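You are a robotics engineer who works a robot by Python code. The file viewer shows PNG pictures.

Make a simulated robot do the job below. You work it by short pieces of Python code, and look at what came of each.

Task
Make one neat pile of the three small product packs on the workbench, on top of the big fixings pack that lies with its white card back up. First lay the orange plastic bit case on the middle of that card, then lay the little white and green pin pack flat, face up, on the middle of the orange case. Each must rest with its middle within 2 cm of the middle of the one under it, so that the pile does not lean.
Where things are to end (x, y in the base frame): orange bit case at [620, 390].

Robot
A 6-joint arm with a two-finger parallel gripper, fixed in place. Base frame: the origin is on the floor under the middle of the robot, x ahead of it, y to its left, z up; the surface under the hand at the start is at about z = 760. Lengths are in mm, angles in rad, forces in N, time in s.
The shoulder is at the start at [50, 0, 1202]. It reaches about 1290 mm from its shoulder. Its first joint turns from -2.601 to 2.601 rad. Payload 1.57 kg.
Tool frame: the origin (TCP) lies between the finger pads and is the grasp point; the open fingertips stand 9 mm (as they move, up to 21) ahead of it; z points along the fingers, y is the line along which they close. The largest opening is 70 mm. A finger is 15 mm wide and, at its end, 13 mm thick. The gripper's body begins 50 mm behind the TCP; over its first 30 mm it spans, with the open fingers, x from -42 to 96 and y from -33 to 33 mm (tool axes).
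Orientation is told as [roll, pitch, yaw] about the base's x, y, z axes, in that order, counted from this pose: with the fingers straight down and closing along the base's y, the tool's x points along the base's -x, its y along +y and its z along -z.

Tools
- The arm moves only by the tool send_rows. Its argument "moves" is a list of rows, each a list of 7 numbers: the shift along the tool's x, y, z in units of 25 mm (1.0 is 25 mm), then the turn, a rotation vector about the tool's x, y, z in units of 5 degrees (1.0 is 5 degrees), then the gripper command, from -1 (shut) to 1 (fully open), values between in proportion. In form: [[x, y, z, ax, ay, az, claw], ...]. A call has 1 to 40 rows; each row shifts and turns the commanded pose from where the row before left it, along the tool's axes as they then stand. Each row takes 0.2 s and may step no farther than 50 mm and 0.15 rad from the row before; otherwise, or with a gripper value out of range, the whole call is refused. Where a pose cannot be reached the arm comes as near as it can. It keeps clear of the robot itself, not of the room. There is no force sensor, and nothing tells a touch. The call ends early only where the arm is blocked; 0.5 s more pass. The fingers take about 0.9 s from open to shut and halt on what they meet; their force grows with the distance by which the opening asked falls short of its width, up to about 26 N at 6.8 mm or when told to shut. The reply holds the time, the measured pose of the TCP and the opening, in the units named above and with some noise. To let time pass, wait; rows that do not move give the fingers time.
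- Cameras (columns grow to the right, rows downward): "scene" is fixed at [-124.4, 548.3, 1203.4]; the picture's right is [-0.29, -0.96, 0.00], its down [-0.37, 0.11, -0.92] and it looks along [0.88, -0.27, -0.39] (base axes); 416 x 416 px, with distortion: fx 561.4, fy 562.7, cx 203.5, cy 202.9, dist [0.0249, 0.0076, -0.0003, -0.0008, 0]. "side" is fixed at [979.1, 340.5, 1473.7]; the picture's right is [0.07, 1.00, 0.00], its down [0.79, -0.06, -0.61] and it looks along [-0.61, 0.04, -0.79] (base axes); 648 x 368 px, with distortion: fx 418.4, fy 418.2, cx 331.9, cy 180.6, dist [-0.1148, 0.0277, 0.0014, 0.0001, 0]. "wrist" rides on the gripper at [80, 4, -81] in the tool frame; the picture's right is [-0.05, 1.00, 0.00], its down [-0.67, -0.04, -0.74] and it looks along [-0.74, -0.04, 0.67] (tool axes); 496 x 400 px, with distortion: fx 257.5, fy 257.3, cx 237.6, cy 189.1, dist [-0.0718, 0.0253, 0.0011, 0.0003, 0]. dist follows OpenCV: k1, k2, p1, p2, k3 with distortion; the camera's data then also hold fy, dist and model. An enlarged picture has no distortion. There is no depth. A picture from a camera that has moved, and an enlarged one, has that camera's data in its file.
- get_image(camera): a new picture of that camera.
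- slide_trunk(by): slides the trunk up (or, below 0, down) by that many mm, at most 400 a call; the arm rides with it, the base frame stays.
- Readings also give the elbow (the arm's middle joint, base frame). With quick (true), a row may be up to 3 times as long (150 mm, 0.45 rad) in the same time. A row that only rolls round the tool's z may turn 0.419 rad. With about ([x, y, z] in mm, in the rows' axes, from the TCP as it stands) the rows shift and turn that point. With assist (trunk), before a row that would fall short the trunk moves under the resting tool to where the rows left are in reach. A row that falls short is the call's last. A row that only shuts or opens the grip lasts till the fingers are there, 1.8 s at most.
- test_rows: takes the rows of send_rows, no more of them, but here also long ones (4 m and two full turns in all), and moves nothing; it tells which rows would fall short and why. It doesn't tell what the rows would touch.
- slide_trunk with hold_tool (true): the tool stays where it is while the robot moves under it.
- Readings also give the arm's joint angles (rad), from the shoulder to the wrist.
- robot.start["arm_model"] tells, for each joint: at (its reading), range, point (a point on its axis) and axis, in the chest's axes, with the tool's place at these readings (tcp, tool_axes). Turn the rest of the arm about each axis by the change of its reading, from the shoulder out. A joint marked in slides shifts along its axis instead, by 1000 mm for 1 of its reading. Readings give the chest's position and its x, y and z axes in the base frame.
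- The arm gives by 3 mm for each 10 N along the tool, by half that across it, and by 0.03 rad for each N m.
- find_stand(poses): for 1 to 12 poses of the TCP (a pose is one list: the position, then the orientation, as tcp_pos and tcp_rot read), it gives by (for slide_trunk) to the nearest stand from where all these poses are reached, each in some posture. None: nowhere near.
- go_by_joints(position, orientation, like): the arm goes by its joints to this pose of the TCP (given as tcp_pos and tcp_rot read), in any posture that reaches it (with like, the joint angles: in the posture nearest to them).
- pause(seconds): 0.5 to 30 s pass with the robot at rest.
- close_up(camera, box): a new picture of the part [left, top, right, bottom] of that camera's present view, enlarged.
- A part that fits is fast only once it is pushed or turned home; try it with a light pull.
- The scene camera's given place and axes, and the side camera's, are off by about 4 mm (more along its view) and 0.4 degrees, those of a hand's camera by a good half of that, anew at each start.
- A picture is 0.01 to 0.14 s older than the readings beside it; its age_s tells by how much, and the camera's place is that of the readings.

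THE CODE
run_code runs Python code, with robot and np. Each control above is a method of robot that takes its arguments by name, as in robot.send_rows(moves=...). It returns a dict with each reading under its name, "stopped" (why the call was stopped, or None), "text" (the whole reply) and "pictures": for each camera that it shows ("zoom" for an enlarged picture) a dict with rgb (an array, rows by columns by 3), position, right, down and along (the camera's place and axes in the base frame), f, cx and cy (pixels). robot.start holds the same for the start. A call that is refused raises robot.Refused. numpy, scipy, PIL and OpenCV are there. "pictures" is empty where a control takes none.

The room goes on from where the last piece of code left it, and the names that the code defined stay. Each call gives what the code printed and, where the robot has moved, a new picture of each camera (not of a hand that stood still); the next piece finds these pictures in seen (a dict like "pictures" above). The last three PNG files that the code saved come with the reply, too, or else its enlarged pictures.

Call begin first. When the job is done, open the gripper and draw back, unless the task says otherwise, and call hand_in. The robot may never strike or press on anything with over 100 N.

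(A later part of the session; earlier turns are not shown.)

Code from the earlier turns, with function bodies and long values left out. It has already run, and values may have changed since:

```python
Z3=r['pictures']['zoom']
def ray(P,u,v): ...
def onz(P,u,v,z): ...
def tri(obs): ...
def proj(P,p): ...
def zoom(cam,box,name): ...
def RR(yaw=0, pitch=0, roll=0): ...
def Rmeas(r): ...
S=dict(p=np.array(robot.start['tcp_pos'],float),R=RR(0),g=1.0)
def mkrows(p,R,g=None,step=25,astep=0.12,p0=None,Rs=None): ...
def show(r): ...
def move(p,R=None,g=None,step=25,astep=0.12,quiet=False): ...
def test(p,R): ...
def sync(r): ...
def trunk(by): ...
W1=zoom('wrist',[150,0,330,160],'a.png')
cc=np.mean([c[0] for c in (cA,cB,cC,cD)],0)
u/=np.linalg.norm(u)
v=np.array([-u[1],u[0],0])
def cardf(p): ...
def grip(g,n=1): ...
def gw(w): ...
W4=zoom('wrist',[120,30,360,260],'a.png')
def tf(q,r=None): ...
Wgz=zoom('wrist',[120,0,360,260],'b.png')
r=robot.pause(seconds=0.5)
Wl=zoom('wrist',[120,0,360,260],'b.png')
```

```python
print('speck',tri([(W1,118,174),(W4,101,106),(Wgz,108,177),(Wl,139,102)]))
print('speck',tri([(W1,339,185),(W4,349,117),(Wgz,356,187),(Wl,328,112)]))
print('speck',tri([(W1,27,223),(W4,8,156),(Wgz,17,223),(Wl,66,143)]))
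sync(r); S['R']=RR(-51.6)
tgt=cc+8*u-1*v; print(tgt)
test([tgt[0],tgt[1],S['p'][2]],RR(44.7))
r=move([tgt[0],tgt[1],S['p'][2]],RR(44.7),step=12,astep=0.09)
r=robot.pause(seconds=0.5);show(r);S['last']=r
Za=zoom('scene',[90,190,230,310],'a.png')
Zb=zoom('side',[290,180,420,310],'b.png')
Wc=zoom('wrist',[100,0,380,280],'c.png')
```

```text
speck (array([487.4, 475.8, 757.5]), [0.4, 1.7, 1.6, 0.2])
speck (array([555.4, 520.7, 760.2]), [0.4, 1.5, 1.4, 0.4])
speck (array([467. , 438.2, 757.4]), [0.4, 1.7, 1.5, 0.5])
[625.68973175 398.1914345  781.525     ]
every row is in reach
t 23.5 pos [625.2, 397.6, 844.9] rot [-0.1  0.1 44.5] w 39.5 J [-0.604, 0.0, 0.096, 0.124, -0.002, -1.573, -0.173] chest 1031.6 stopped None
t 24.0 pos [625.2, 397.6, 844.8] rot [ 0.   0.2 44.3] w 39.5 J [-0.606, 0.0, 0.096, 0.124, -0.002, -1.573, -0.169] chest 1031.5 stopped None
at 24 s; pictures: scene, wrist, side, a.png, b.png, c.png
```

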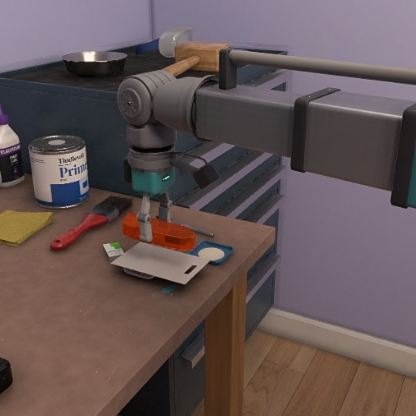

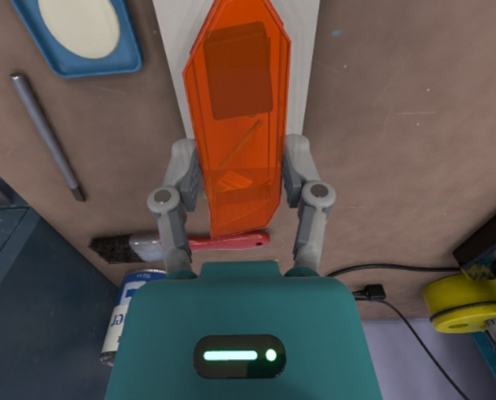

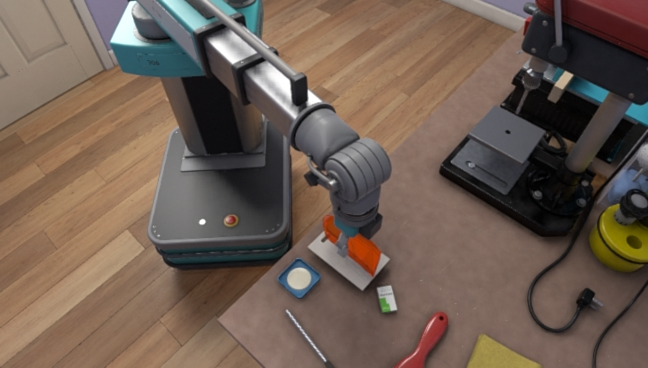

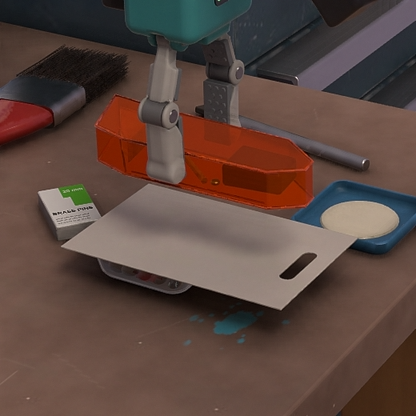

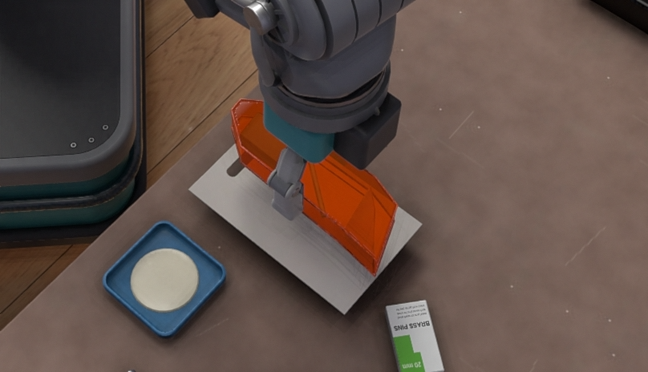

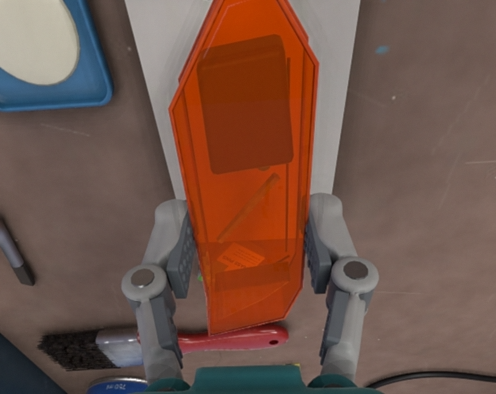

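```python
r=trunk(810.5-S['last']['tcp_pos'][2])
r=robot.pause(seconds=0.5);show(r);S['last']=r
Za=zoom('scene',[105,205,215,305],'a.png')
Zb=zoom('side',[300,200,410,300],'b.png')
```

```text
t 25.0 pos [625.0, 396.1, 811.2] rot [ 0.   0.2 44.3] w 39.5 J [-0.604, 0.0, 0.096, 0.124, -0.002, -1.573, -0.169] chest 996.8 stopped None
t 25.5 pos [625.0, 396.2, 811.2] rot [ 0.   0.2 44.3] w 39.5 J [-0.604, 0.0, 0.096, 0.124, -0.002, -1.573, -0.169] chest 996.9 stopped None
at 26 s; pictures: scene, wrist, side, a.png, b.png
```

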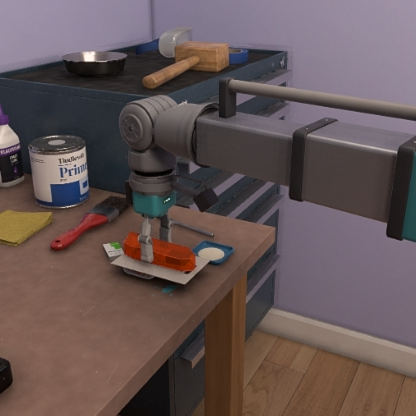

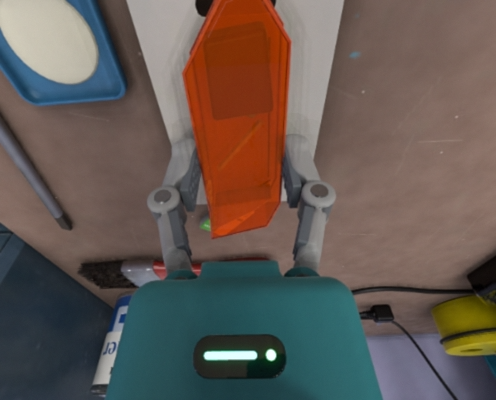

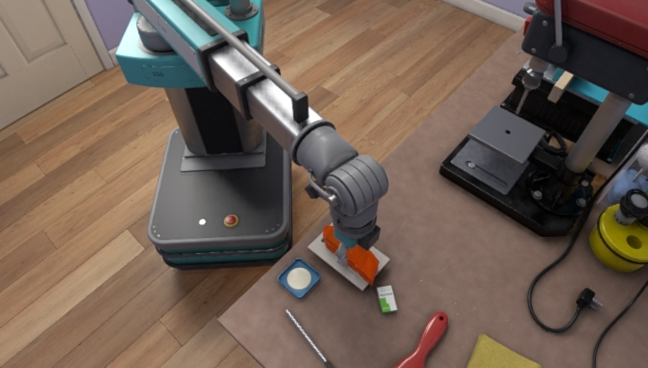

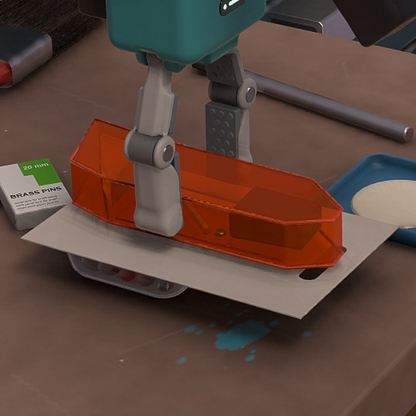

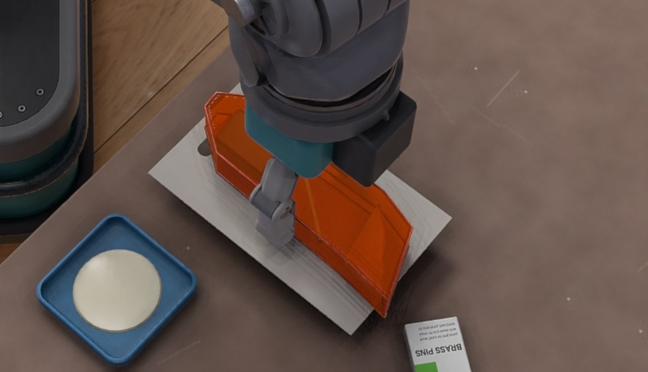

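```python
cs=[tri([(Za,*a),(Zb,*b)])[0] for a,b in [((400,222),(148,172)),((21,238),(452,218))]]
print('card A,C',cs, np.mean(cs,0))
for n,a,b in [('t1',(96,119),(390,296)),('t2',(70,158),(413,229)),('t5',(342,212),(215,92)),('t6',(341,206),(204,108))]:
    t=tri([(Za,*a),(Zb,*b)]);print(n,t,cardf(t[0]-(np.mean(cs,0)-cc)))
print(cardf(S['last']['tcp_pos']))
r=robot.send_rows(moves=[[-3/25,1.5/25,0,0,0,0,S['g']]]);r=robot.pause(seconds=0.5);show(r);S['last']=r
print(cardf(S['last']['tcp_pos']))
```

```text
card A,C [array([604. , 318.1, 785.8]), array([639.7, 467.2, 784.3])] [621.85 392.65 785.05]
t1 (array([688.9, 427.3, 809.1]), [3.8, 3.8]) [ 72.  -22.5 805.6]
t2 (array([656.2, 443.2, 808.8]), [3.1, 3.1]) [ 60.   11.8 805.3]
t5 (array([574.5, 352.5, 811. ]), [4.7, 4.7]) [-61.9   4.8 807.5]
t6 (array([582.8, 348.5, 809. ]), [2.7, 2.7]) [-58.8  -3.9 805.5]
[  6.1  -1.9 811.2]
t 26.5 pos [626.3, 400.8, 811.1] rot [ 0.   0.2 44.3] w 39.5 J [-0.607, 0.0, 0.098, 0.124, -0.002, -1.573, -0.168] chest 996.9 stopped None
[1.030e+01 4.000e-01 8.111e+02]
at 27 s; pictures: scene, wrist, side
```

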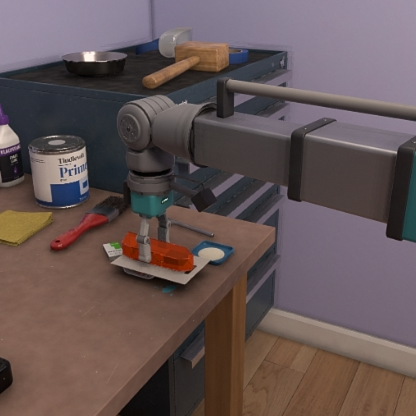

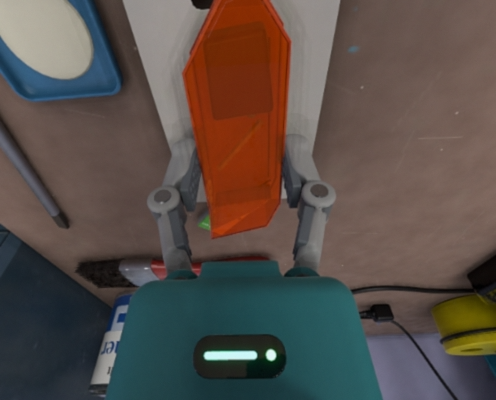

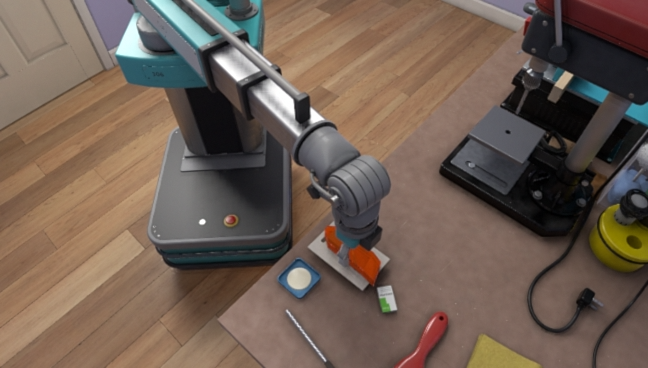

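```python
r=robot.send_rows(moves=[[1.5/25,-1/25,0,0,0,0,S['g']]]);show(r)
r=trunk(-5)
r=robot.pause(seconds=0.5);show(r);S['last']=r
print(cardf(S['last']['tcp_pos']))
Za=zoom('scene',[105,205,215,305],'a.png')
Zb=zoom('side',[300,200,410,300],'b.png')
```

```text
t 27.0 pos [625.6, 397.7, 811.7] rot [ 0.   0.2 44.3] w 39.5 J [-0.606, 0.0, 0.096, 0.124, -0.002, -1.573, -0.169] chest 996.9 stopped None
t 27.6 pos [625.4, 397.6, 806.9] rot [ 0.1 -0.2 44.5] w 39.5 J [-0.606, 0.0, 0.096, 0.124, 0.0, -1.569, -0.169] chest 992.2 stopped None
t 28.1 pos [625.3, 397.5, 806.8] rot [ 0.1 -0.2 44.5] w 39.5 J [-0.604, 0.0, 0.096, 0.124, 0.0, -1.567, -0.169] chest 992.2 stopped None
[  7.2  -1.2 806.8]
at 28 s; pictures: scene, wrist, side, a.png, b.png
```

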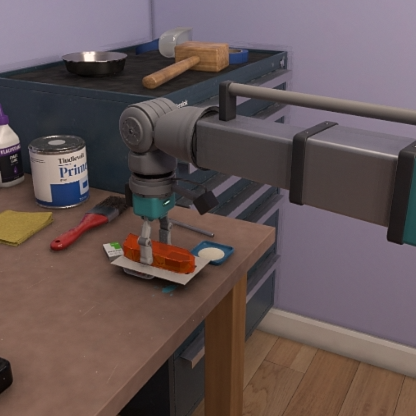

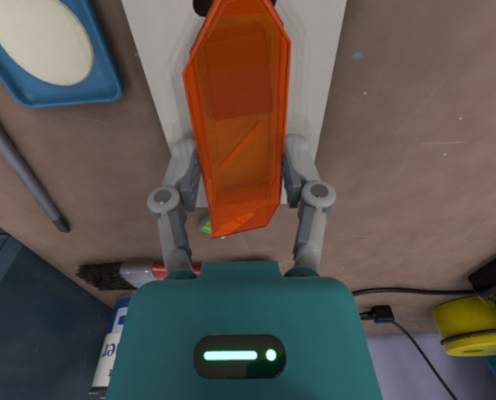

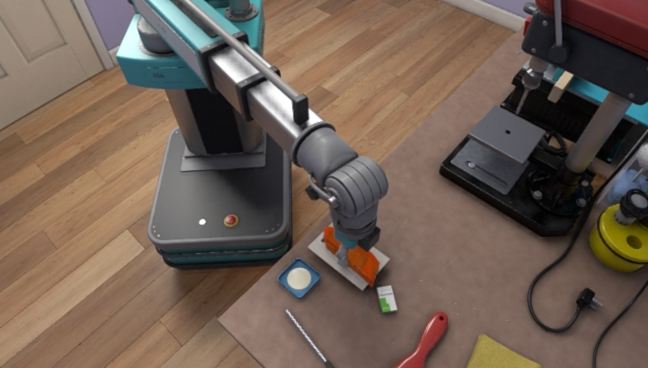

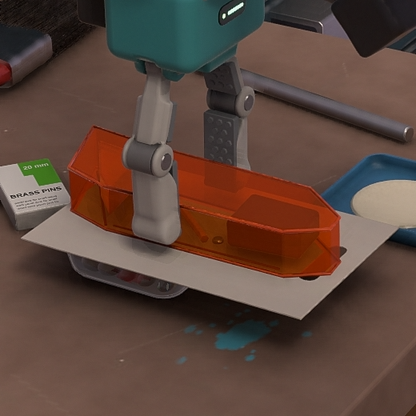

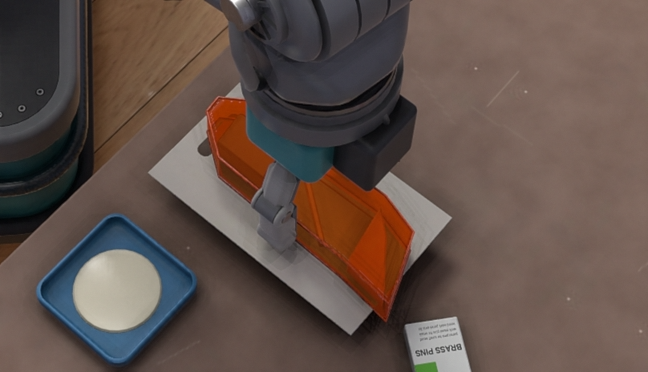

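```python
r=grip(gw(45),3)
r=robot.pause(seconds=1.5);show(r);S['last']=r
Za=zoom('scene',[105,205,215,305],'a.png')
Zb=zoom('side',[300,200,410,300],'b.png')
```

```text
t 29.1 pos [625.7, 397.6, 805.7] rot [ 0.1 -0.2 44.5] w 45.2 J [-0.606, 0.0, 0.096, 0.124, 0.0, -1.566, -0.169] chest 992.6 stopped None
t 30.6 pos [625.7, 397.6, 805.7] rot [ 0.1 -0.3 44.5] w 45.2 J [-0.606, 0.0, 0.096, 0.124, 0.0, -1.566, -0.169] chest 992.6 stopped None
at 31 s; pictures: scene, wrist, side, a.png, b.png
```

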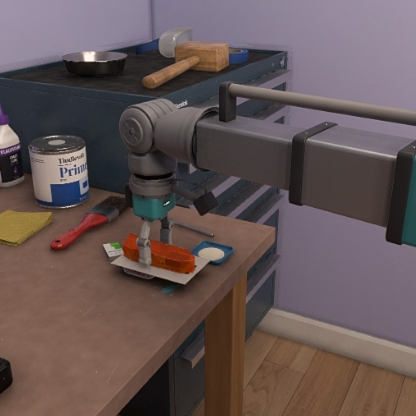

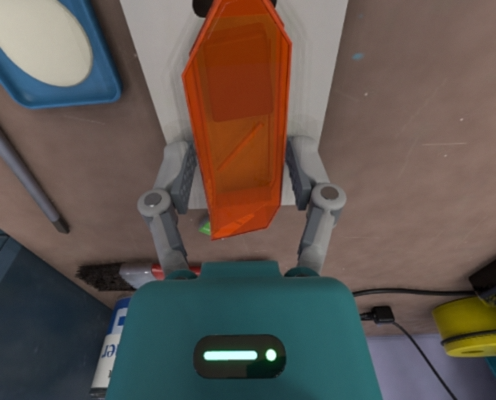

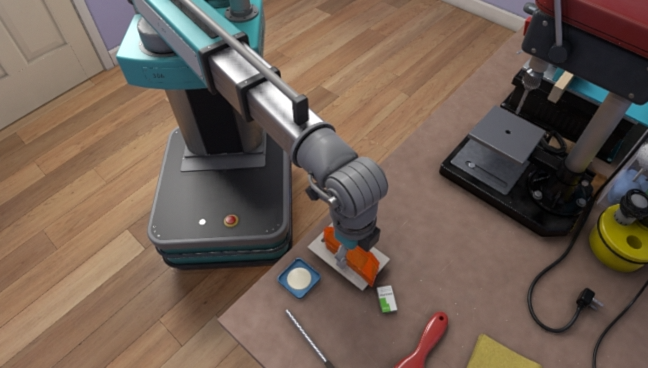

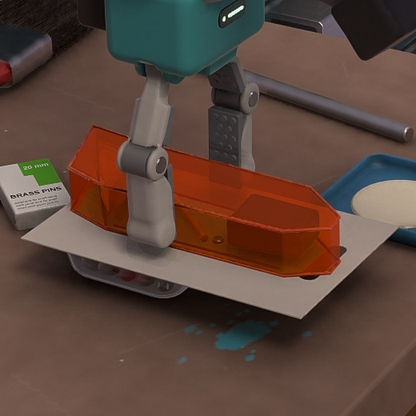

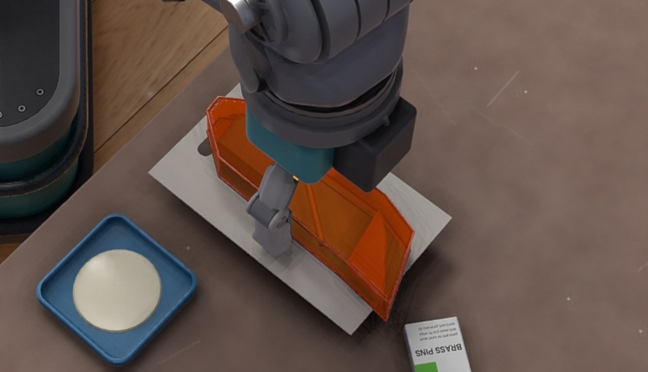

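```python
r=grip(gw(56),2)
r=trunk(65)
r=robot.pause(seconds=0.5);show(r);sync(r);S['R']=RR(44.5)
Wp0=robot.get_image(camera='wrist')['pictures']['wrist']
Wp0z=zoom('wrist',[140,0,340,200],'a.png')
r=move([712,454,S['p'][2]],RR(5),g=gw(56),step=15,astep=0.1)
r=robot.pause(seconds=0.5);show(r);S['last']=r
Wp1=zoom('wrist',[190,40,290,140],'b.png')
Zs1=zoom('side',[360,275,415,325],'c.png')
```

```text
t 31.4 pos [625.8, 397.7, 805.7] rot [ 0.1 -0.2 44.5] w 56.5 J [-0.606, 0.0, 0.096, 0.124, 0.0, -1.566, -0.169] chest 992.6 stopped None
t 32.7 pos [626.2, 399.0, 871.3] rot [ 0.1 -0.2 44.5] w 56.5 J [-0.606, 0.0, 0.096, 0.124, 0.0, -1.566, -0.169] chest 1058.3 stopped None
t 33.2 pos [626.2, 399.0, 871.3] rot [ 0.1 -0.2 44.5] w 56.5 J [-0.606, 0.0, 0.096, 0.124, 0.0, -1.566, -0.169] chest 1058.2 stopped None
t 35.0 pos [713.0, 454.5, 870.9] rot [-0.3  0.2  5. ] w 56.5 J [-0.6, 0.0, 0.148, 0.175, -0.002, -1.574, 0.513] chest 1058.2 stopped None
t 35.5 pos [712.5, 454.1, 871.0] rot [-0.3  0.1  5. ] w 56.5 J [-0.6, 0.0, 0.148, 0.175, -0.002, -1.574, 0.511] chest 1058.2 stopped None
at 35 s; pictures: scene, wrist, side, a.png, b.png, c.png
```

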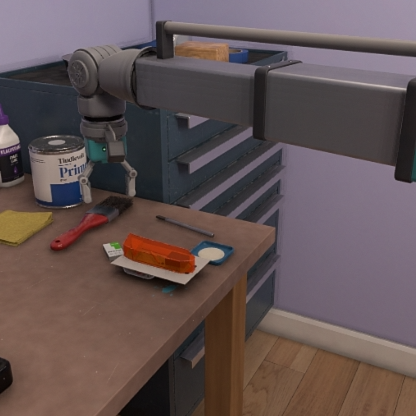

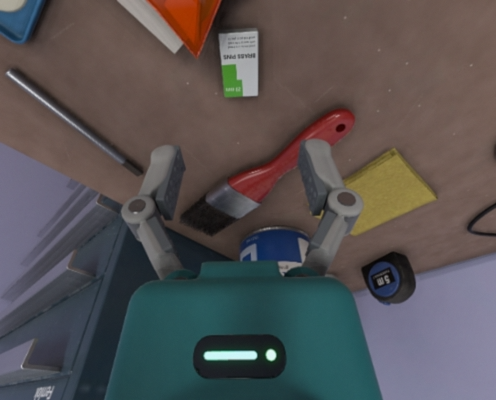

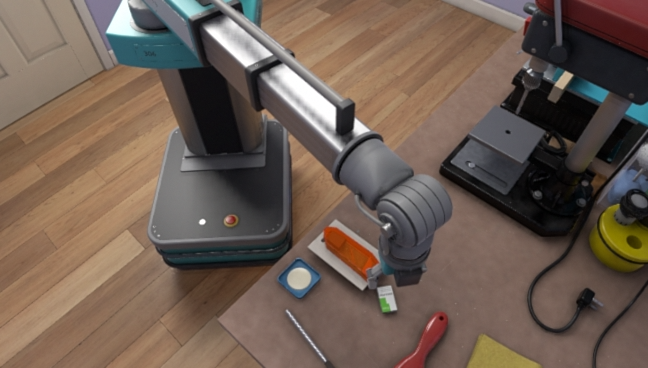

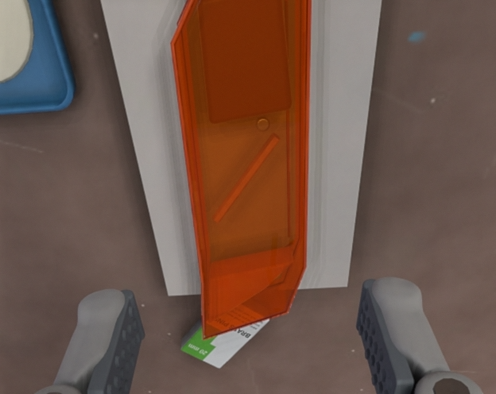

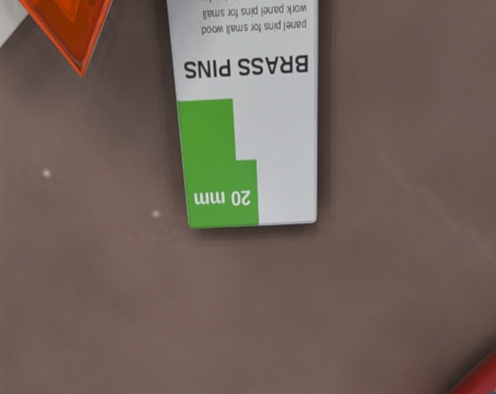

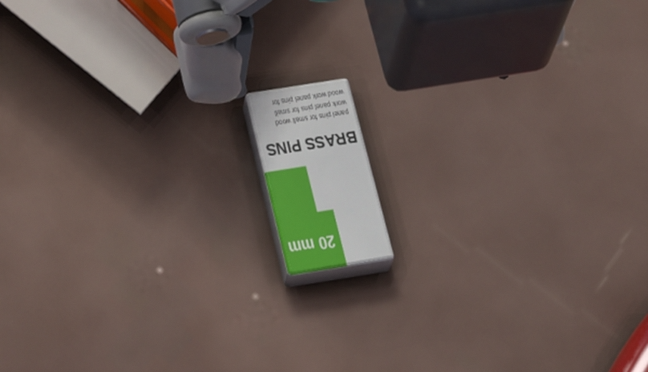

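```python
Wp2=zoom('wrist',[180,10,290,110],'a.png')
Zs2=zoom('scene',[95,228,140,268],'b.png')
print('green corner',tri([(Wp1,189,227),(Wp0z,181,348),(Z3,335,345)]),tri([(Wp1,189,227),(Zs1,286,276)]))
print('white corner',tri([(Wp1,316,221),(Wp0z,219,368),(Z3,375,341)]),tri([(Wp1,316,221),(Zs1,393,259)]))
print('case t1',tri([(Wp1,81,76),(Wp0z,205,338)]))
print('specks',tri([(Wp1,46,173),(Zs1,160,270)]),tri([(Wp1,156,213),(Zs1,255,296)]),tri([(Wp1,156,213),(Z3,295,339)]))
```

```text
green corner (array([728.1, 442.4, 769.3]), [1.2, 1.6, 1.1]) (array([731.8, 444. , 765.7]), [1.5, 1.5])
white corner (array([726.1, 467.6, 769.7]), [0.9, 1.1, 0.7]) (array([729.5, 470. , 765.4]), [1.7, 1.7])
case t1 (array([687.4, 429. , 802.1]), [1.6, 1.6])
specks (array([725.3, 414.8, 758.3]), [1.6, 1.6]) (array([733.2, 436.9, 757.7]), [1.6, 1.6]) (array([737.7, 424.5, 747.9]), [10.1, 10.1])
at 35 s; pictures: a.png, b.png
```

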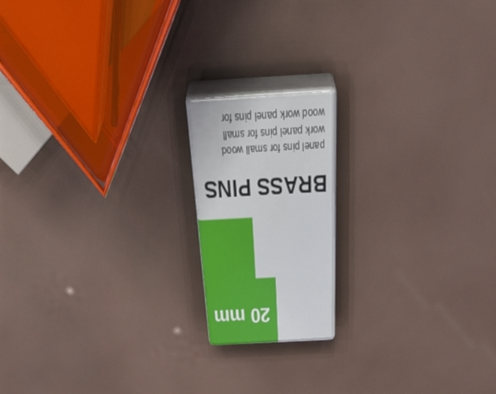

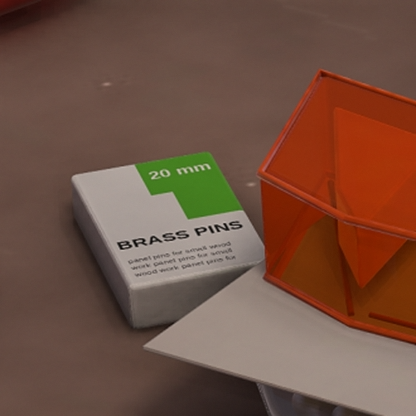

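```python
pc=[(187,99),(335,91),(335,339),(209,345)]
for z in (767,769,771):
    q=np.array([onz(Wp2,*a,z) for a in pc]);print(z,q.round(1).tolist(),q.mean(0).round(1),np.linalg.norm(q[0]-q[1]).round(1),np.linalg.norm(q[1]-q[2]).round(1),np.degrees(np.arctan2(*(q[2]+q[3]-q[0]-q[1])[[1,0]])).round(1))
# thickness from scene
o,d=ray(Zs2,128,285);o2,d2=ray(Zs2,132,328)
pt=onz(Zs2,128,285,770);t=np.linalg.norm((pt-o)[:2])/np.linalg.norm(d2[:2]);print('thick',770-(o2+d2*t)[2],pt)
print('bench from near bottom edge',[onz(Wp2,190,81,z).round(1) for z in (758,760,762)])
print('card D',onz(Wp2,18,174,781.5),'case t1',onz(Wp2,105,196,802))
```

```text
767 [[686.1, 438.8, 767.0], [683.9, 464.0, 767.0], [728.7, 468.4, 767.0], [731.0, 442.5, 767.0]] [707.4 453.4 767. ] 25.3 45.0 5.1
769 [[685.5, 438.9, 769.0], [683.3, 463.9, 769.0], [727.6, 468.2, 769.0], [729.9, 442.6, 769.0]] [706.6 453.4 769. ] 25.1 44.5 5.1
771 [[684.9, 439.0, 771.0], [682.8, 463.7, 771.0], [726.6, 467.9, 771.0], [728.8, 442.6, 771.0]] [705.8 453.3 771. ] 24.8 44.0 5.1
thick 8.546555317982893 [687.44786739 460.79213184 770.        ]
bench from near bottom edge [array([685.9, 438.9, 758. ]), array([685.3, 439. , 760. ]), array([684.7, 439.1, 762. ])]
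card D [693.91129835 411.24225538 781.5       ] case t1 [688.97509304 428.3186647  802.        ]
at 35 s; pictures: none, as the robot has not moved
```

```python
sync(S['last']);S['R']=RR(5);S['p'][:2]=[712,454]
r=move([707.5,453.5,S['p'][2]],RR(5),g=gw(37))
r=grip(gw(37),1)
r=trunk(805-r['tcp_pos'][2])
r=robot.pause(seconds=0.5);show(r);S['last']=r
Wp3=zoom('wrist',[160,50,320,210],'a.png')
Zs3=zoom('scene',[75,190,175,280],'b.png')
```

```text
t 36.2 pos [707.0, 453.3, 871.1] rot [0.1 0.1 5.1] w 37.3 J [-0.602, 0.0, 0.145, 0.173, 0.002, -1.569, 0.513] chest 1058.2 stopped None
t 36.5 pos [707.1, 453.3, 871.0] rot [0.1 0.1 5.1] w 37.3 J [-0.602, 0.0, 0.145, 0.173, 0.002, -1.569, 0.513] chest 1058.2 stopped None
t 37.6 pos [707.8, 454.0, 803.3] rot [0.1 0.1 5.1] w 37.3 J [-0.602, 0.0, 0.145, 0.173, 0.002, -1.569, 0.513] chest 989.2 stopped None
t 38.1 pos [706.8, 452.5, 805.0] rot [0.1 0.1 5.1] w 37.3 J [-0.602, 0.0, 0.145, 0.173, 0.002, -1.569, 0.513] chest 992.5 stopped None
at 38 s; pictures: scene, wrist, side, a.png, b.png
```

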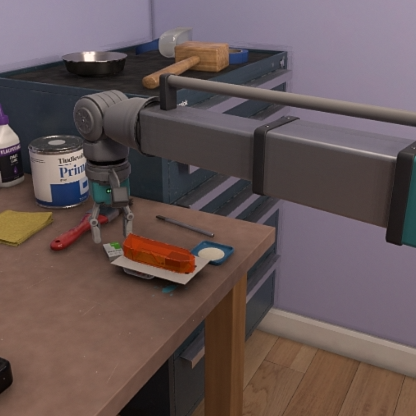

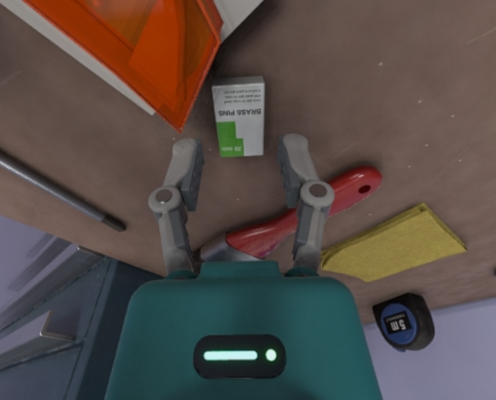

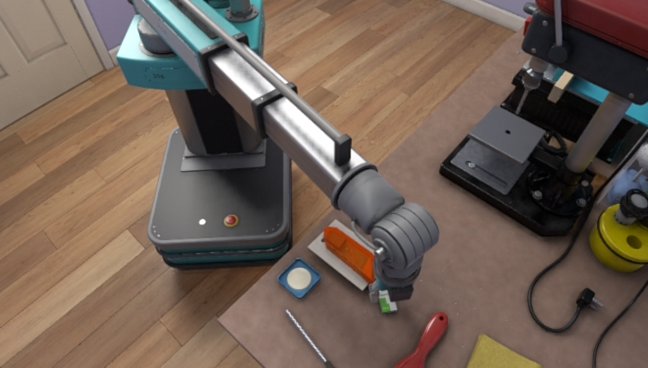

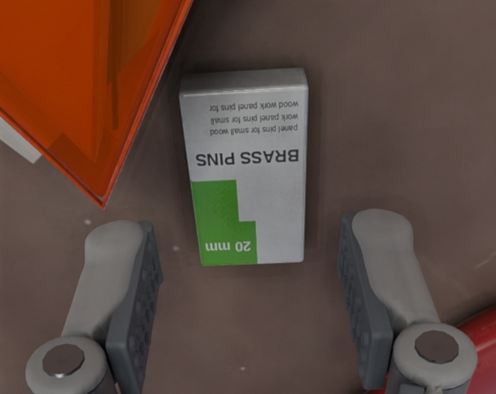

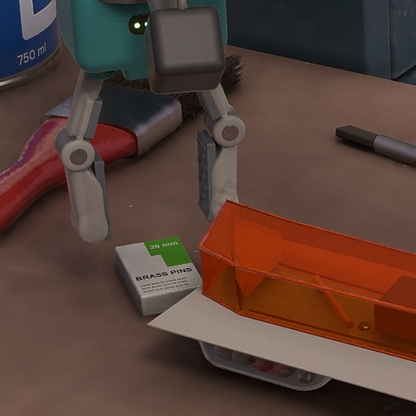

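```python
q=np.array([onz(Wp3,*a,769) for a in [(179,93),(308,86),(304,261),(201,266)]]);print(q.round(1),tf(q.mean(0)))
print('t1',tf(onz(Wp3,103,208,802)))
print(tri([(Wp3,201,266),(Wp2,209,345),(Wp0z,181,348)]),tri([(Wp3,87,222),(Wp2,70,291)]))
r=trunk(-12)
r=trunk(-6)
r=robot.pause(seconds=0.5);show(r);S['last']=r
Wp4=zoom('wrist',[160,70,320,230],'a.png')
Zs4=zoom('scene',[85,210,155,275],'b.png')
```

```text
[[684.7 438.  769. ]
 [682.5 463.  769. ]
 [726.5 467.1 769. ]
 [729.  441.7 769. ]] [ 1.1  0.  36. ]
t1 [ 20.6 -23.1   3. ]
(array([728.2, 442.5, 769.4]), [0.8, 1.3, 1.7]) (array([724.5, 413. , 758.7]), [0.5, 0.5])
t 38.9 pos [707.4, 454.6, 793.2] rot [0.1 0.1 5.1] w 37.3 J [-0.602, 0.0, 0.147, 0.173, 0.002, -1.569, 0.513] chest 979.3 stopped None
t 39.8 pos [706.6, 452.9, 787.1] rot [ 0.1 -0.1  5.2] w 37.3 J [-0.604, 0.0, 0.145, 0.173, 0.002, -1.569, 0.513] chest 973.4 stopped None
t 40.3 pos [707.1, 452.7, 787.1] rot [0.1 0.  5.2] w 37.3 J [-0.602, 0.0, 0.147, 0.173, 0.002, -1.569, 0.513] chest 973.5 stopped None
at 40 s; pictures: scene, wrist, side, a.png, b.png
```

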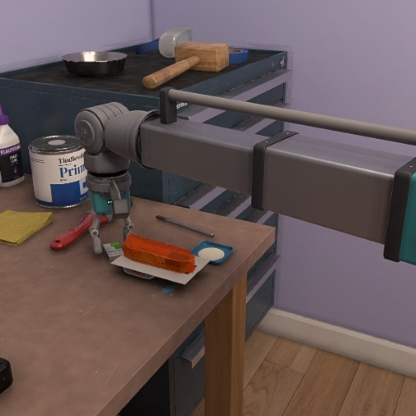

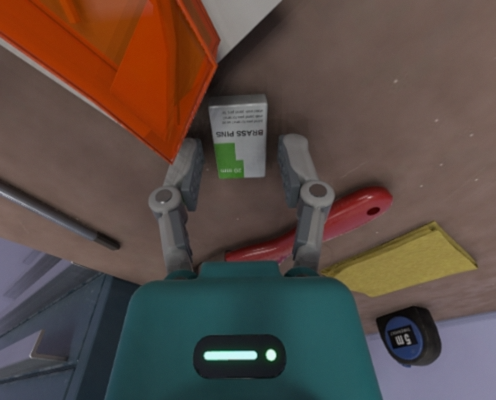

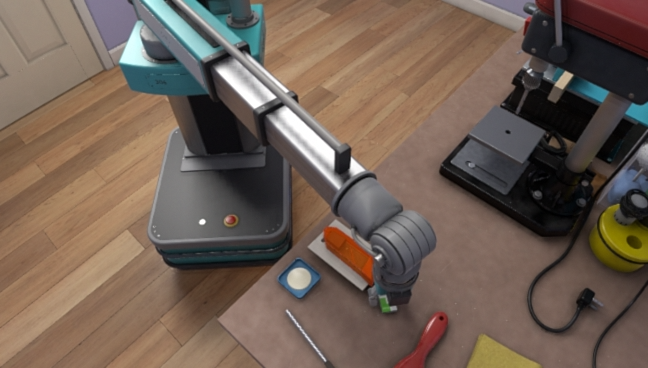

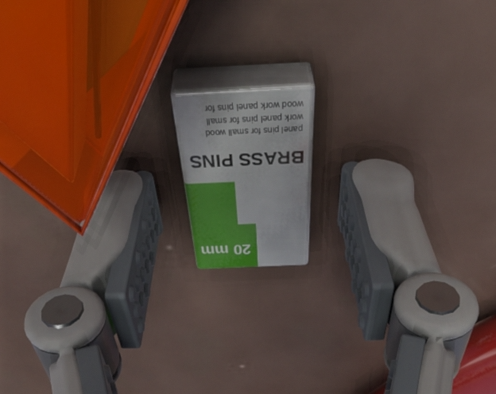

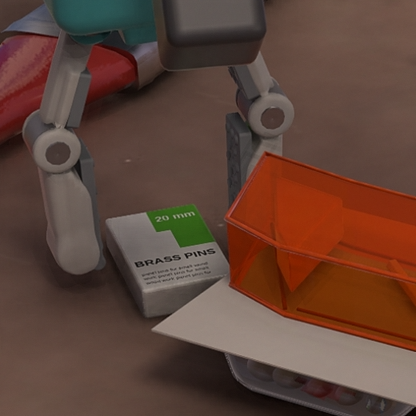

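```python
r=trunk(-4.5)
r=robot.pause(seconds=0.5);show(r)
r=grip(gw(29),2)
Zs5=zoom('scene',[85,210,155,275],'b.png')
r=grip(gw(21),3)
GP=r
Wp5=zoom('wrist',[160,70,320,230],'a.png')
Zs5=zoom('scene',[85,210,155,275],'c.png')
```

```text
t 41.0 pos [707.7, 452.9, 783.0] rot [0.1 0.  5.2] w 37.3 J [-0.602, 0.0, 0.147, 0.173, 0.002, -1.569, 0.513] chest 969.1 stopped None
t 41.5 pos [707.7, 453.0, 783.0] rot [0.1 0.  5.2] w 37.3 J [-0.602, 0.0, 0.147, 0.173, 0.002, -1.569, 0.513] chest 969.2 stopped None
t 42.3 pos [707.8, 453.0, 783.0] rot [0.1 0.  5.2] w 29.2 J [-0.602, 0.0, 0.147, 0.173, 0.002, -1.569, 0.513] chest 969.2 stopped None
t 43.3 pos [707.9, 453.0, 783.0] rot [0.1 0.  5.2] w 25.9 J [-0.602, 0.0, 0.147, 0.173, 0.002, -1.571, 0.513] chest 969.2 stopped None
at 43 s; pictures: scene, wrist, side, b.png, a.png, c.png
```

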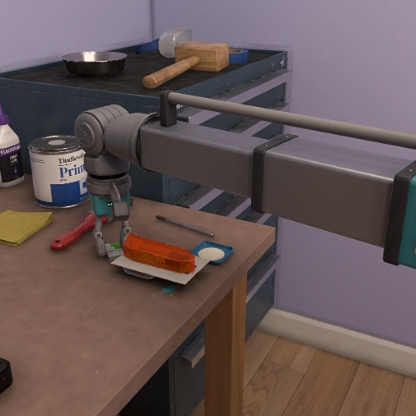

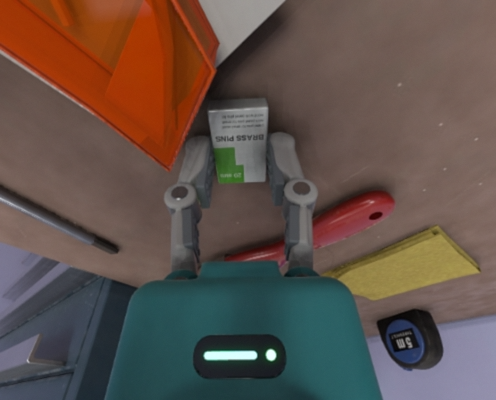

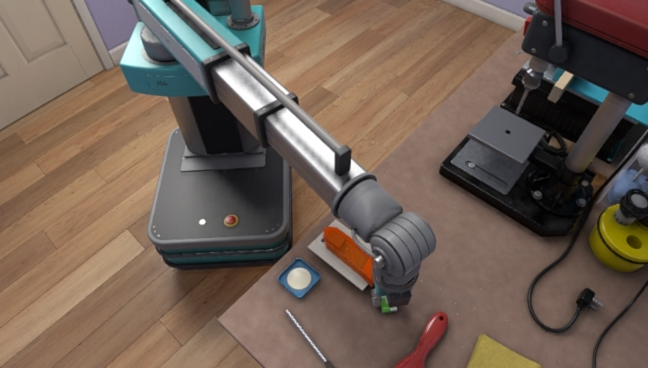

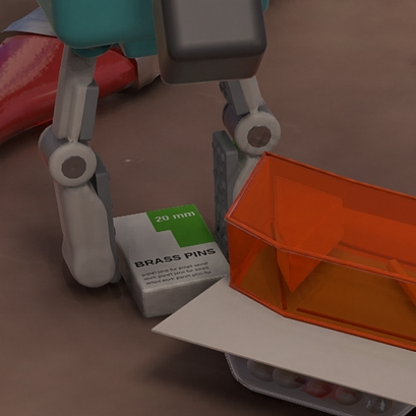

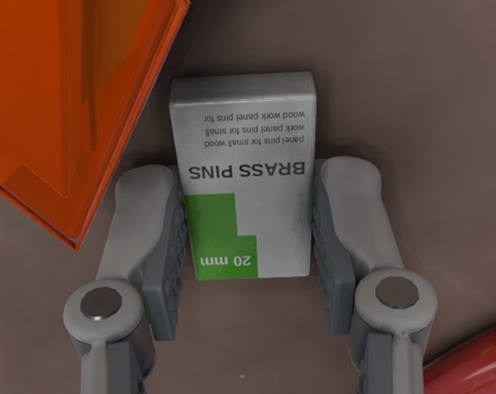

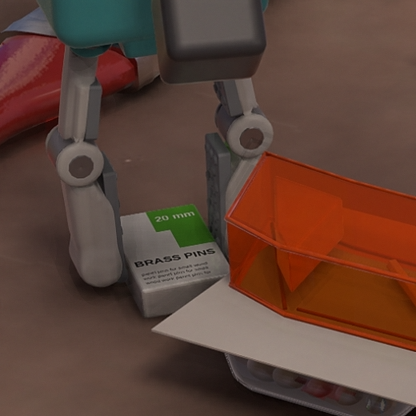

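```python
r=trunk(7)
r=robot.send_rows(moves=[[-6/25,6/25,0,0,0,0,S['g']]]);show(r)
r=trunk(65)
r=robot.pause(seconds=0.5);show(r);S['last']=r
Wp6=zoom('wrist',[160,70,320,230],'a.png')
Zs6=zoom('scene',[70,160,170,280],'b.png')
```

```text
t 44.1 pos [708.1, 453.2, 789.3] rot [0.1 0.  5.2] w 25.9 J [-0.602, 0.0, 0.147, 0.173, 0.002, -1.571, 0.513] chest 974.9 stopped None
t 44.7 pos [712.5, 458.9, 790.1] rot [ 0.  -0.1  5.2] w 25.9 J [-0.606, 0.0, 0.15, 0.176, 0.002, -1.571, 0.515] chest 974.8 stopped None
t 46.0 pos [713.5, 459.3, 854.1] rot [0.1 0.1 5.2] w 25.9 J [-0.606, 0.0, 0.15, 0.176, 0.002, -1.569, 0.515] chest 1041.4 stopped None
t 46.5 pos [713.5, 459.4, 854.1] rot [0.1 0.1 5.2] w 25.9 J [-0.606, 0.0, 0.15, 0.176, 0.002, -1.571, 0.515] chest 1041.4 stopped None
at 46 s; pictures: scene, wrist, side, a.png, b.png
```

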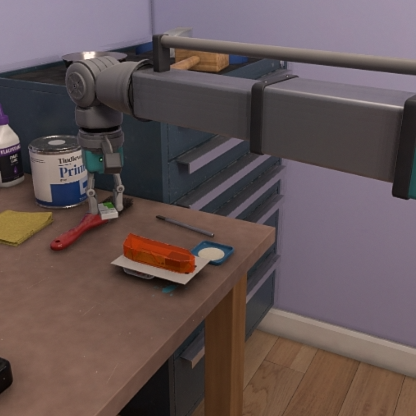

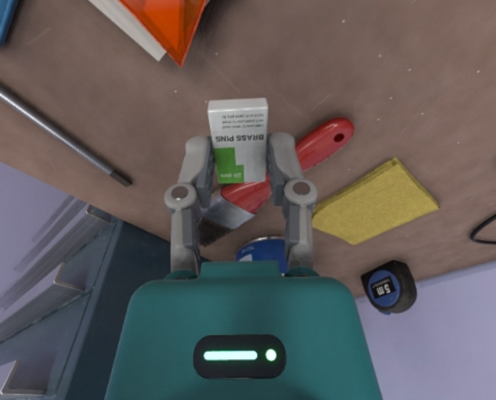

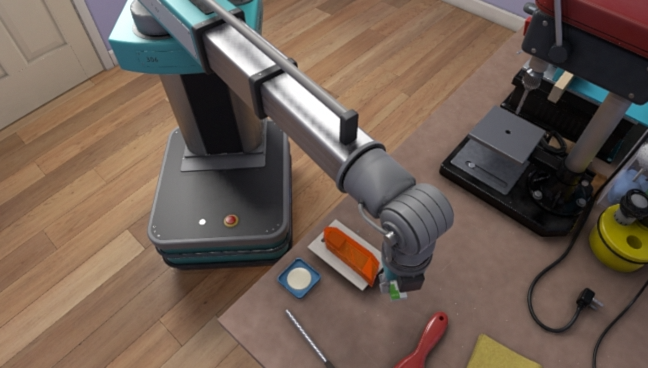

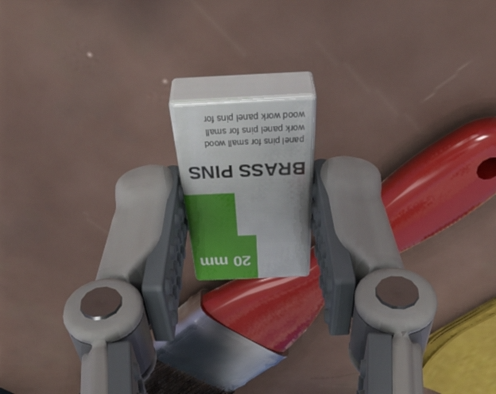

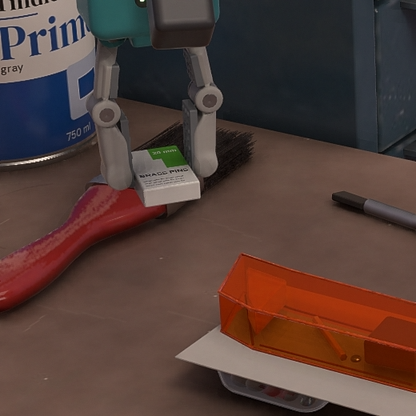

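```python
sync(S['last']);S['R']=RR(5.1)
r=move([627.5,399.6,S['p'][2]],RR(44.5),step=12,astep=0.09)
r=robot.pause(seconds=0.5);show(r)
r=trunk(-14)
r=robot.pause(seconds=0.5);show(r)
r=trunk(831-r['tcp_pos'][2])
r=robot.pause(seconds=0.5);show(r);S['last']=r
Wq=zoom('wrist',[120,0,360,250],'a.png')
Za=zoom('scene',[105,195,215,295],'b.png')
Zb=zoom('side',[300,200,410,300],'c.png')
```

```text
t 48.7 pos [627.2, 398.9, 854.3] rot [-0.1 -0.1 44.5] w 25.9 J [-0.606, 0.0, 0.098, 0.124, 0.0, -1.569, -0.169] chest 1041.7 stopped None
t 49.2 pos [627.0, 398.8, 854.4] rot [ 0.1 -0.2 44.3] w 25.9 J [-0.606, 0.0, 0.098, 0.124, 0.0, -1.569, -0.168] chest 1041.7 stopped None
t 50.0 pos [627.2, 399.7, 840.1] rot [ 0.1 -0.2 44.3] w 25.9 J [-0.606, 0.0, 0.098, 0.124, 0.0, -1.569, -0.168] chest 1027.3 stopped None
t 50.5 pos [627.2, 399.7, 840.2] rot [ 0.1 -0.2 44.3] w 25.9 J [-0.606, 0.0, 0.098, 0.124, 0.0, -1.569, -0.168] chest 1027.5 stopped None
t 51.1 pos [627.6, 400.4, 831.8] rot [ 0.1 -0.2 44.3] w 25.9 J [-0.606, 0.0, 0.098, 0.124, 0.0, -1.569, -0.168] chest 1017.2 stopped None
t 51.6 pos [628.2, 399.8, 831.8] rot [ 0.1 -0.2 44.3] w 25.9 J [-0.606, 0.0, 0.098, 0.124, 0.0, -1.569, -0.168] chest 1017.7 stopped None
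at 52 s; pictures: scene, wrist, side, a.png, b.png, c.png
```

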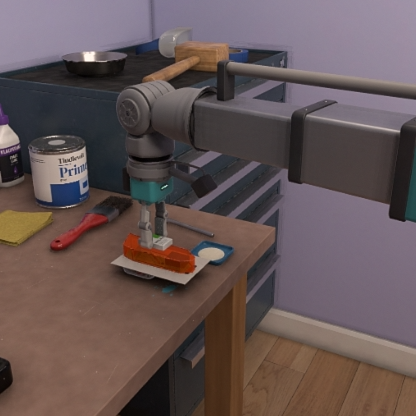

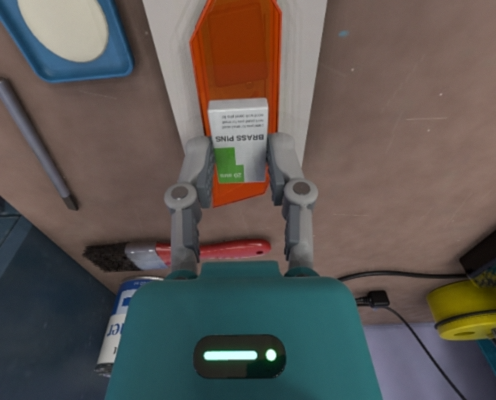

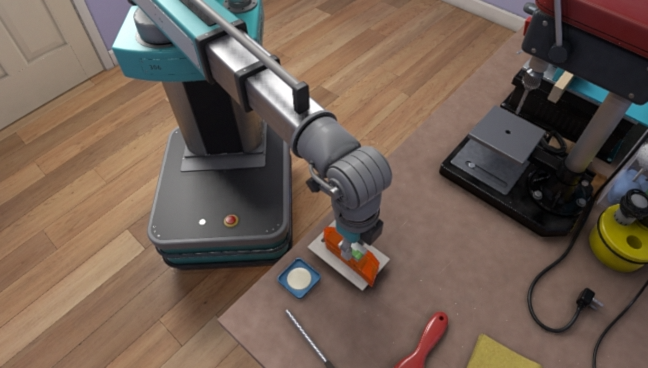

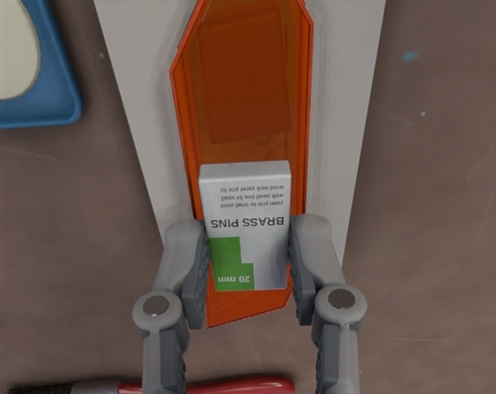

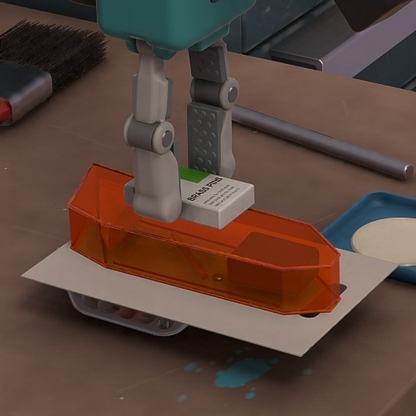

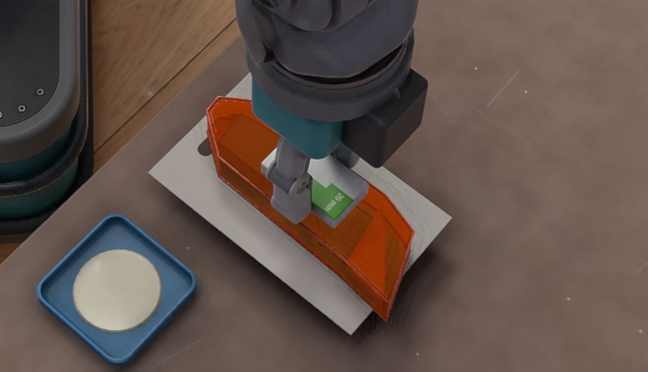

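```python
print([tf(onz(Wq,*a,802)).tolist() for a in [(208,328),(171,67),(314,24)]])
pk=np.array([tf(onz(Wp5,*a,769),GP) for a in [(169,102),(316,95),(309,275),(196,279)]]);print(pk,pk.mean(0))
print(tri([(Wq,208,328),(Wp3,103,208),(Wp2,105,196)]))
r=trunk(-4.5)
r=robot.pause(seconds=0.5);show(r);S['last']=r
Wq2=zoom('wrist',[120,0,360,250],'a.png')
Za=zoom('scene',[120,215,190,285],'b.png')
```

```text
[[-62.9, -20.9, 30.0], [46.1, -17.2, 29.6], [53.4, 18.6, 29.7]]
[[ 22.3 -11.7  14. ]
 [ 22.2  13.5  14. ]
 [-22.4  13.5  14. ]
 [-22.3 -11.9  14. ]] [-0.05  0.85 14.  ]
(array([688.1, 428.3, 802.5]), [0.6, 0.5, 0.6])
t 52.2 pos [627.5, 400.6, 827.5] rot [ 0.1 -0.2 44.3] w 25.9 J [-0.606, 0.0, 0.098, 0.124, 0.0, -1.569, -0.168] chest 1012.9 stopped None
t 52.7 pos [627.4, 400.5, 827.8] rot [ 0.1 -0.2 44.3] w 25.9 J [-0.606, 0.0, 0.098, 0.124, 0.0, -1.569, -0.168] chest 1013.2 stopped None
at 53 s; pictures: scene, wrist, side, a.png, b.png
```

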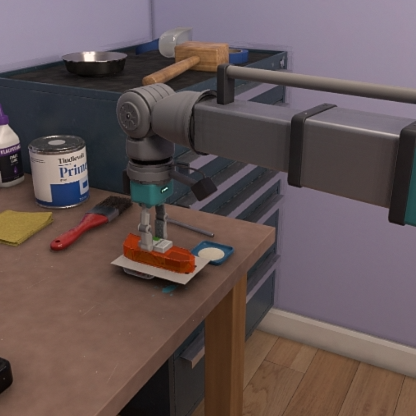

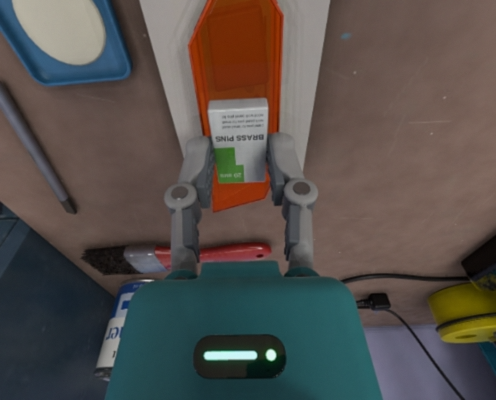

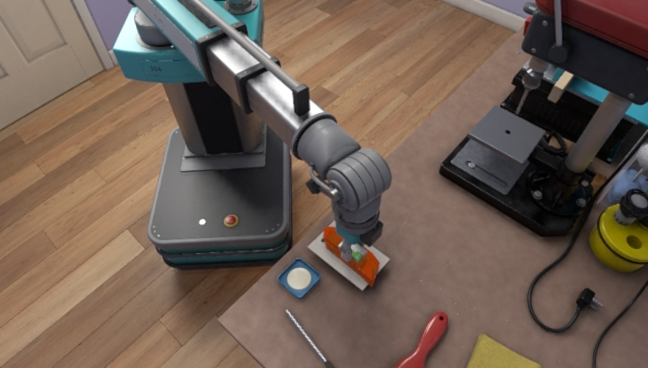

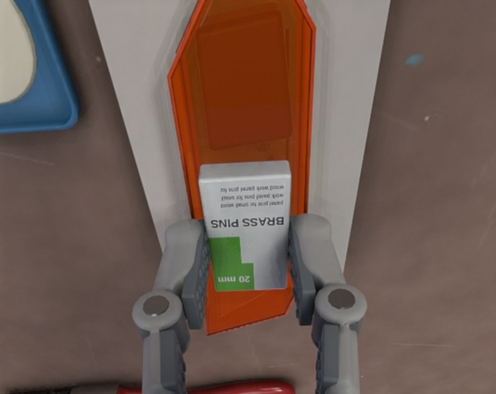

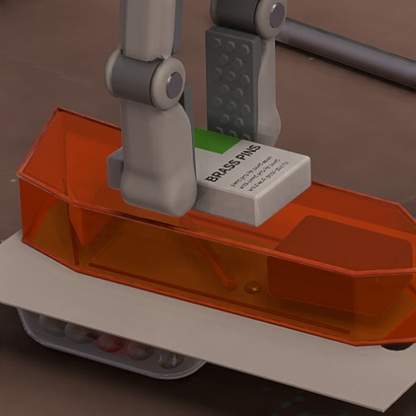

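```python
r=trunk(-2.2)
r=robot.pause(seconds=0.5);show(r);S['last']=r
Wq3=zoom('wrist',[120,0,360,250],'a.png')
Za=zoom('scene',[120,215,190,285],'b.png')
```

```text
t 53.3 pos [628.6, 399.9, 825.7] rot [ 0.1 -0.3 44.3] w 25.9 J [-0.606, 0.0, 0.099, 0.124, 0.0, -1.569, -0.168] chest 1011.1 stopped None
t 53.8 pos [628.5, 399.8, 825.7] rot [ 0.1 -0.3 44.3] w 25.9 J [-0.606, 0.0, 0.099, 0.124, 0.0, -1.569, -0.168] chest 1011.0 stopped None
at 54 s; pictures: scene, wrist, side, a.png, b.png
```

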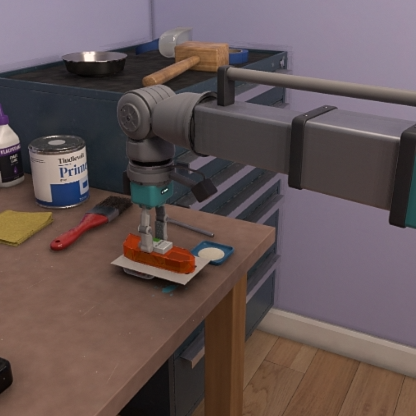

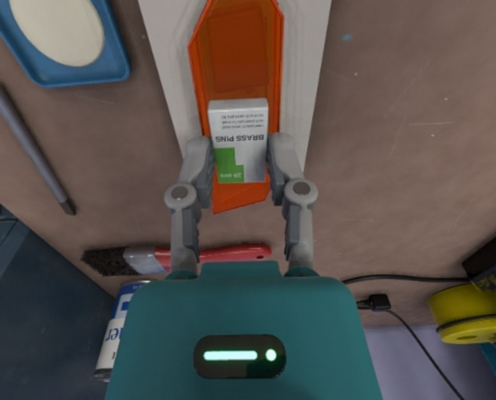

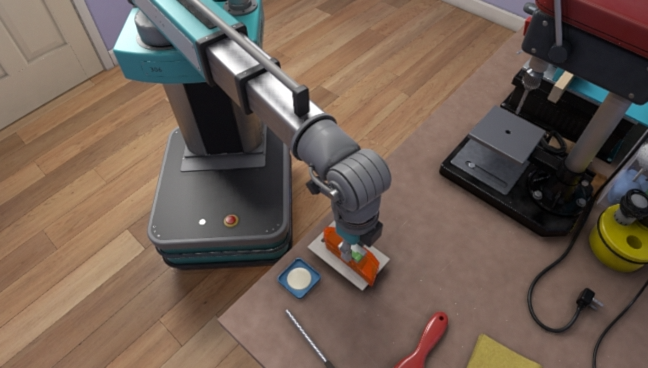

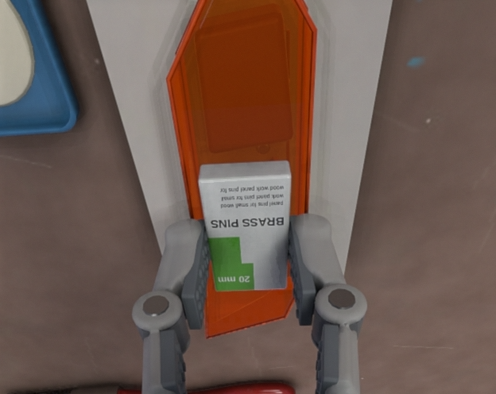

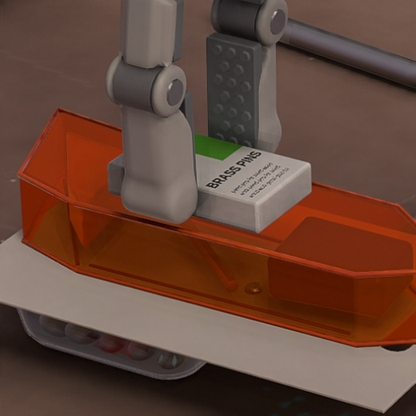

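```python
r=grip(gw(34),3)
r=robot.pause(seconds=0.7)
Za=zoom('scene',[120,215,190,285],'a.png')
r=grip(gw(55),2)
r=trunk(130)
r=grip(1.0,1)
r=robot.pause(seconds=2);show(r);S['last']=r
Za=zoom('scene',[105,205,215,305],'b.png')
Zb=zoom('side',[300,200,410,300],'c.png')
```

```text
t 54.8 pos [627.5, 400.2, 825.9] rot [ 0.1 -0.3 44.3] w 34.4 J [-0.606, 0.0, 0.098, 0.124, 0.0, -1.567, -0.168] chest 1010.2 stopped None
t 56.5 pos [627.6, 400.3, 826.0] rot [ 0.1 -0.3 44.3] w 55.1 J [-0.606, 0.0, 0.098, 0.124, 0.0, -1.567, -0.168] chest 1010.3 stopped None
t 58.5 pos [626.7, 400.6, 954.0] rot [ 0.1 -0.3 44.3] w 55.1 J [-0.606, 0.0, 0.098, 0.124, 0.0, -1.567, -0.168] chest 1140.6 stopped None
t 59.3 pos [627.8, 399.6, 955.1] rot [ 0.1 -0.3 44.3] w 69.8 J [-0.606, 0.0, 0.098, 0.124, 0.0, -1.567, -0.168] chest 1141.1 stopped None
t 61.3 pos [627.8, 399.6, 955.1] rot [ 0.1 -0.3 44.3] w 69.8 J [-0.606, 0.0, 0.098, 0.124, 0.0, -1.567, -0.168] chest 1141.1 stopped None
at 61 s; pictures: scene, wrist, side, a.png, b.png, c.png
```

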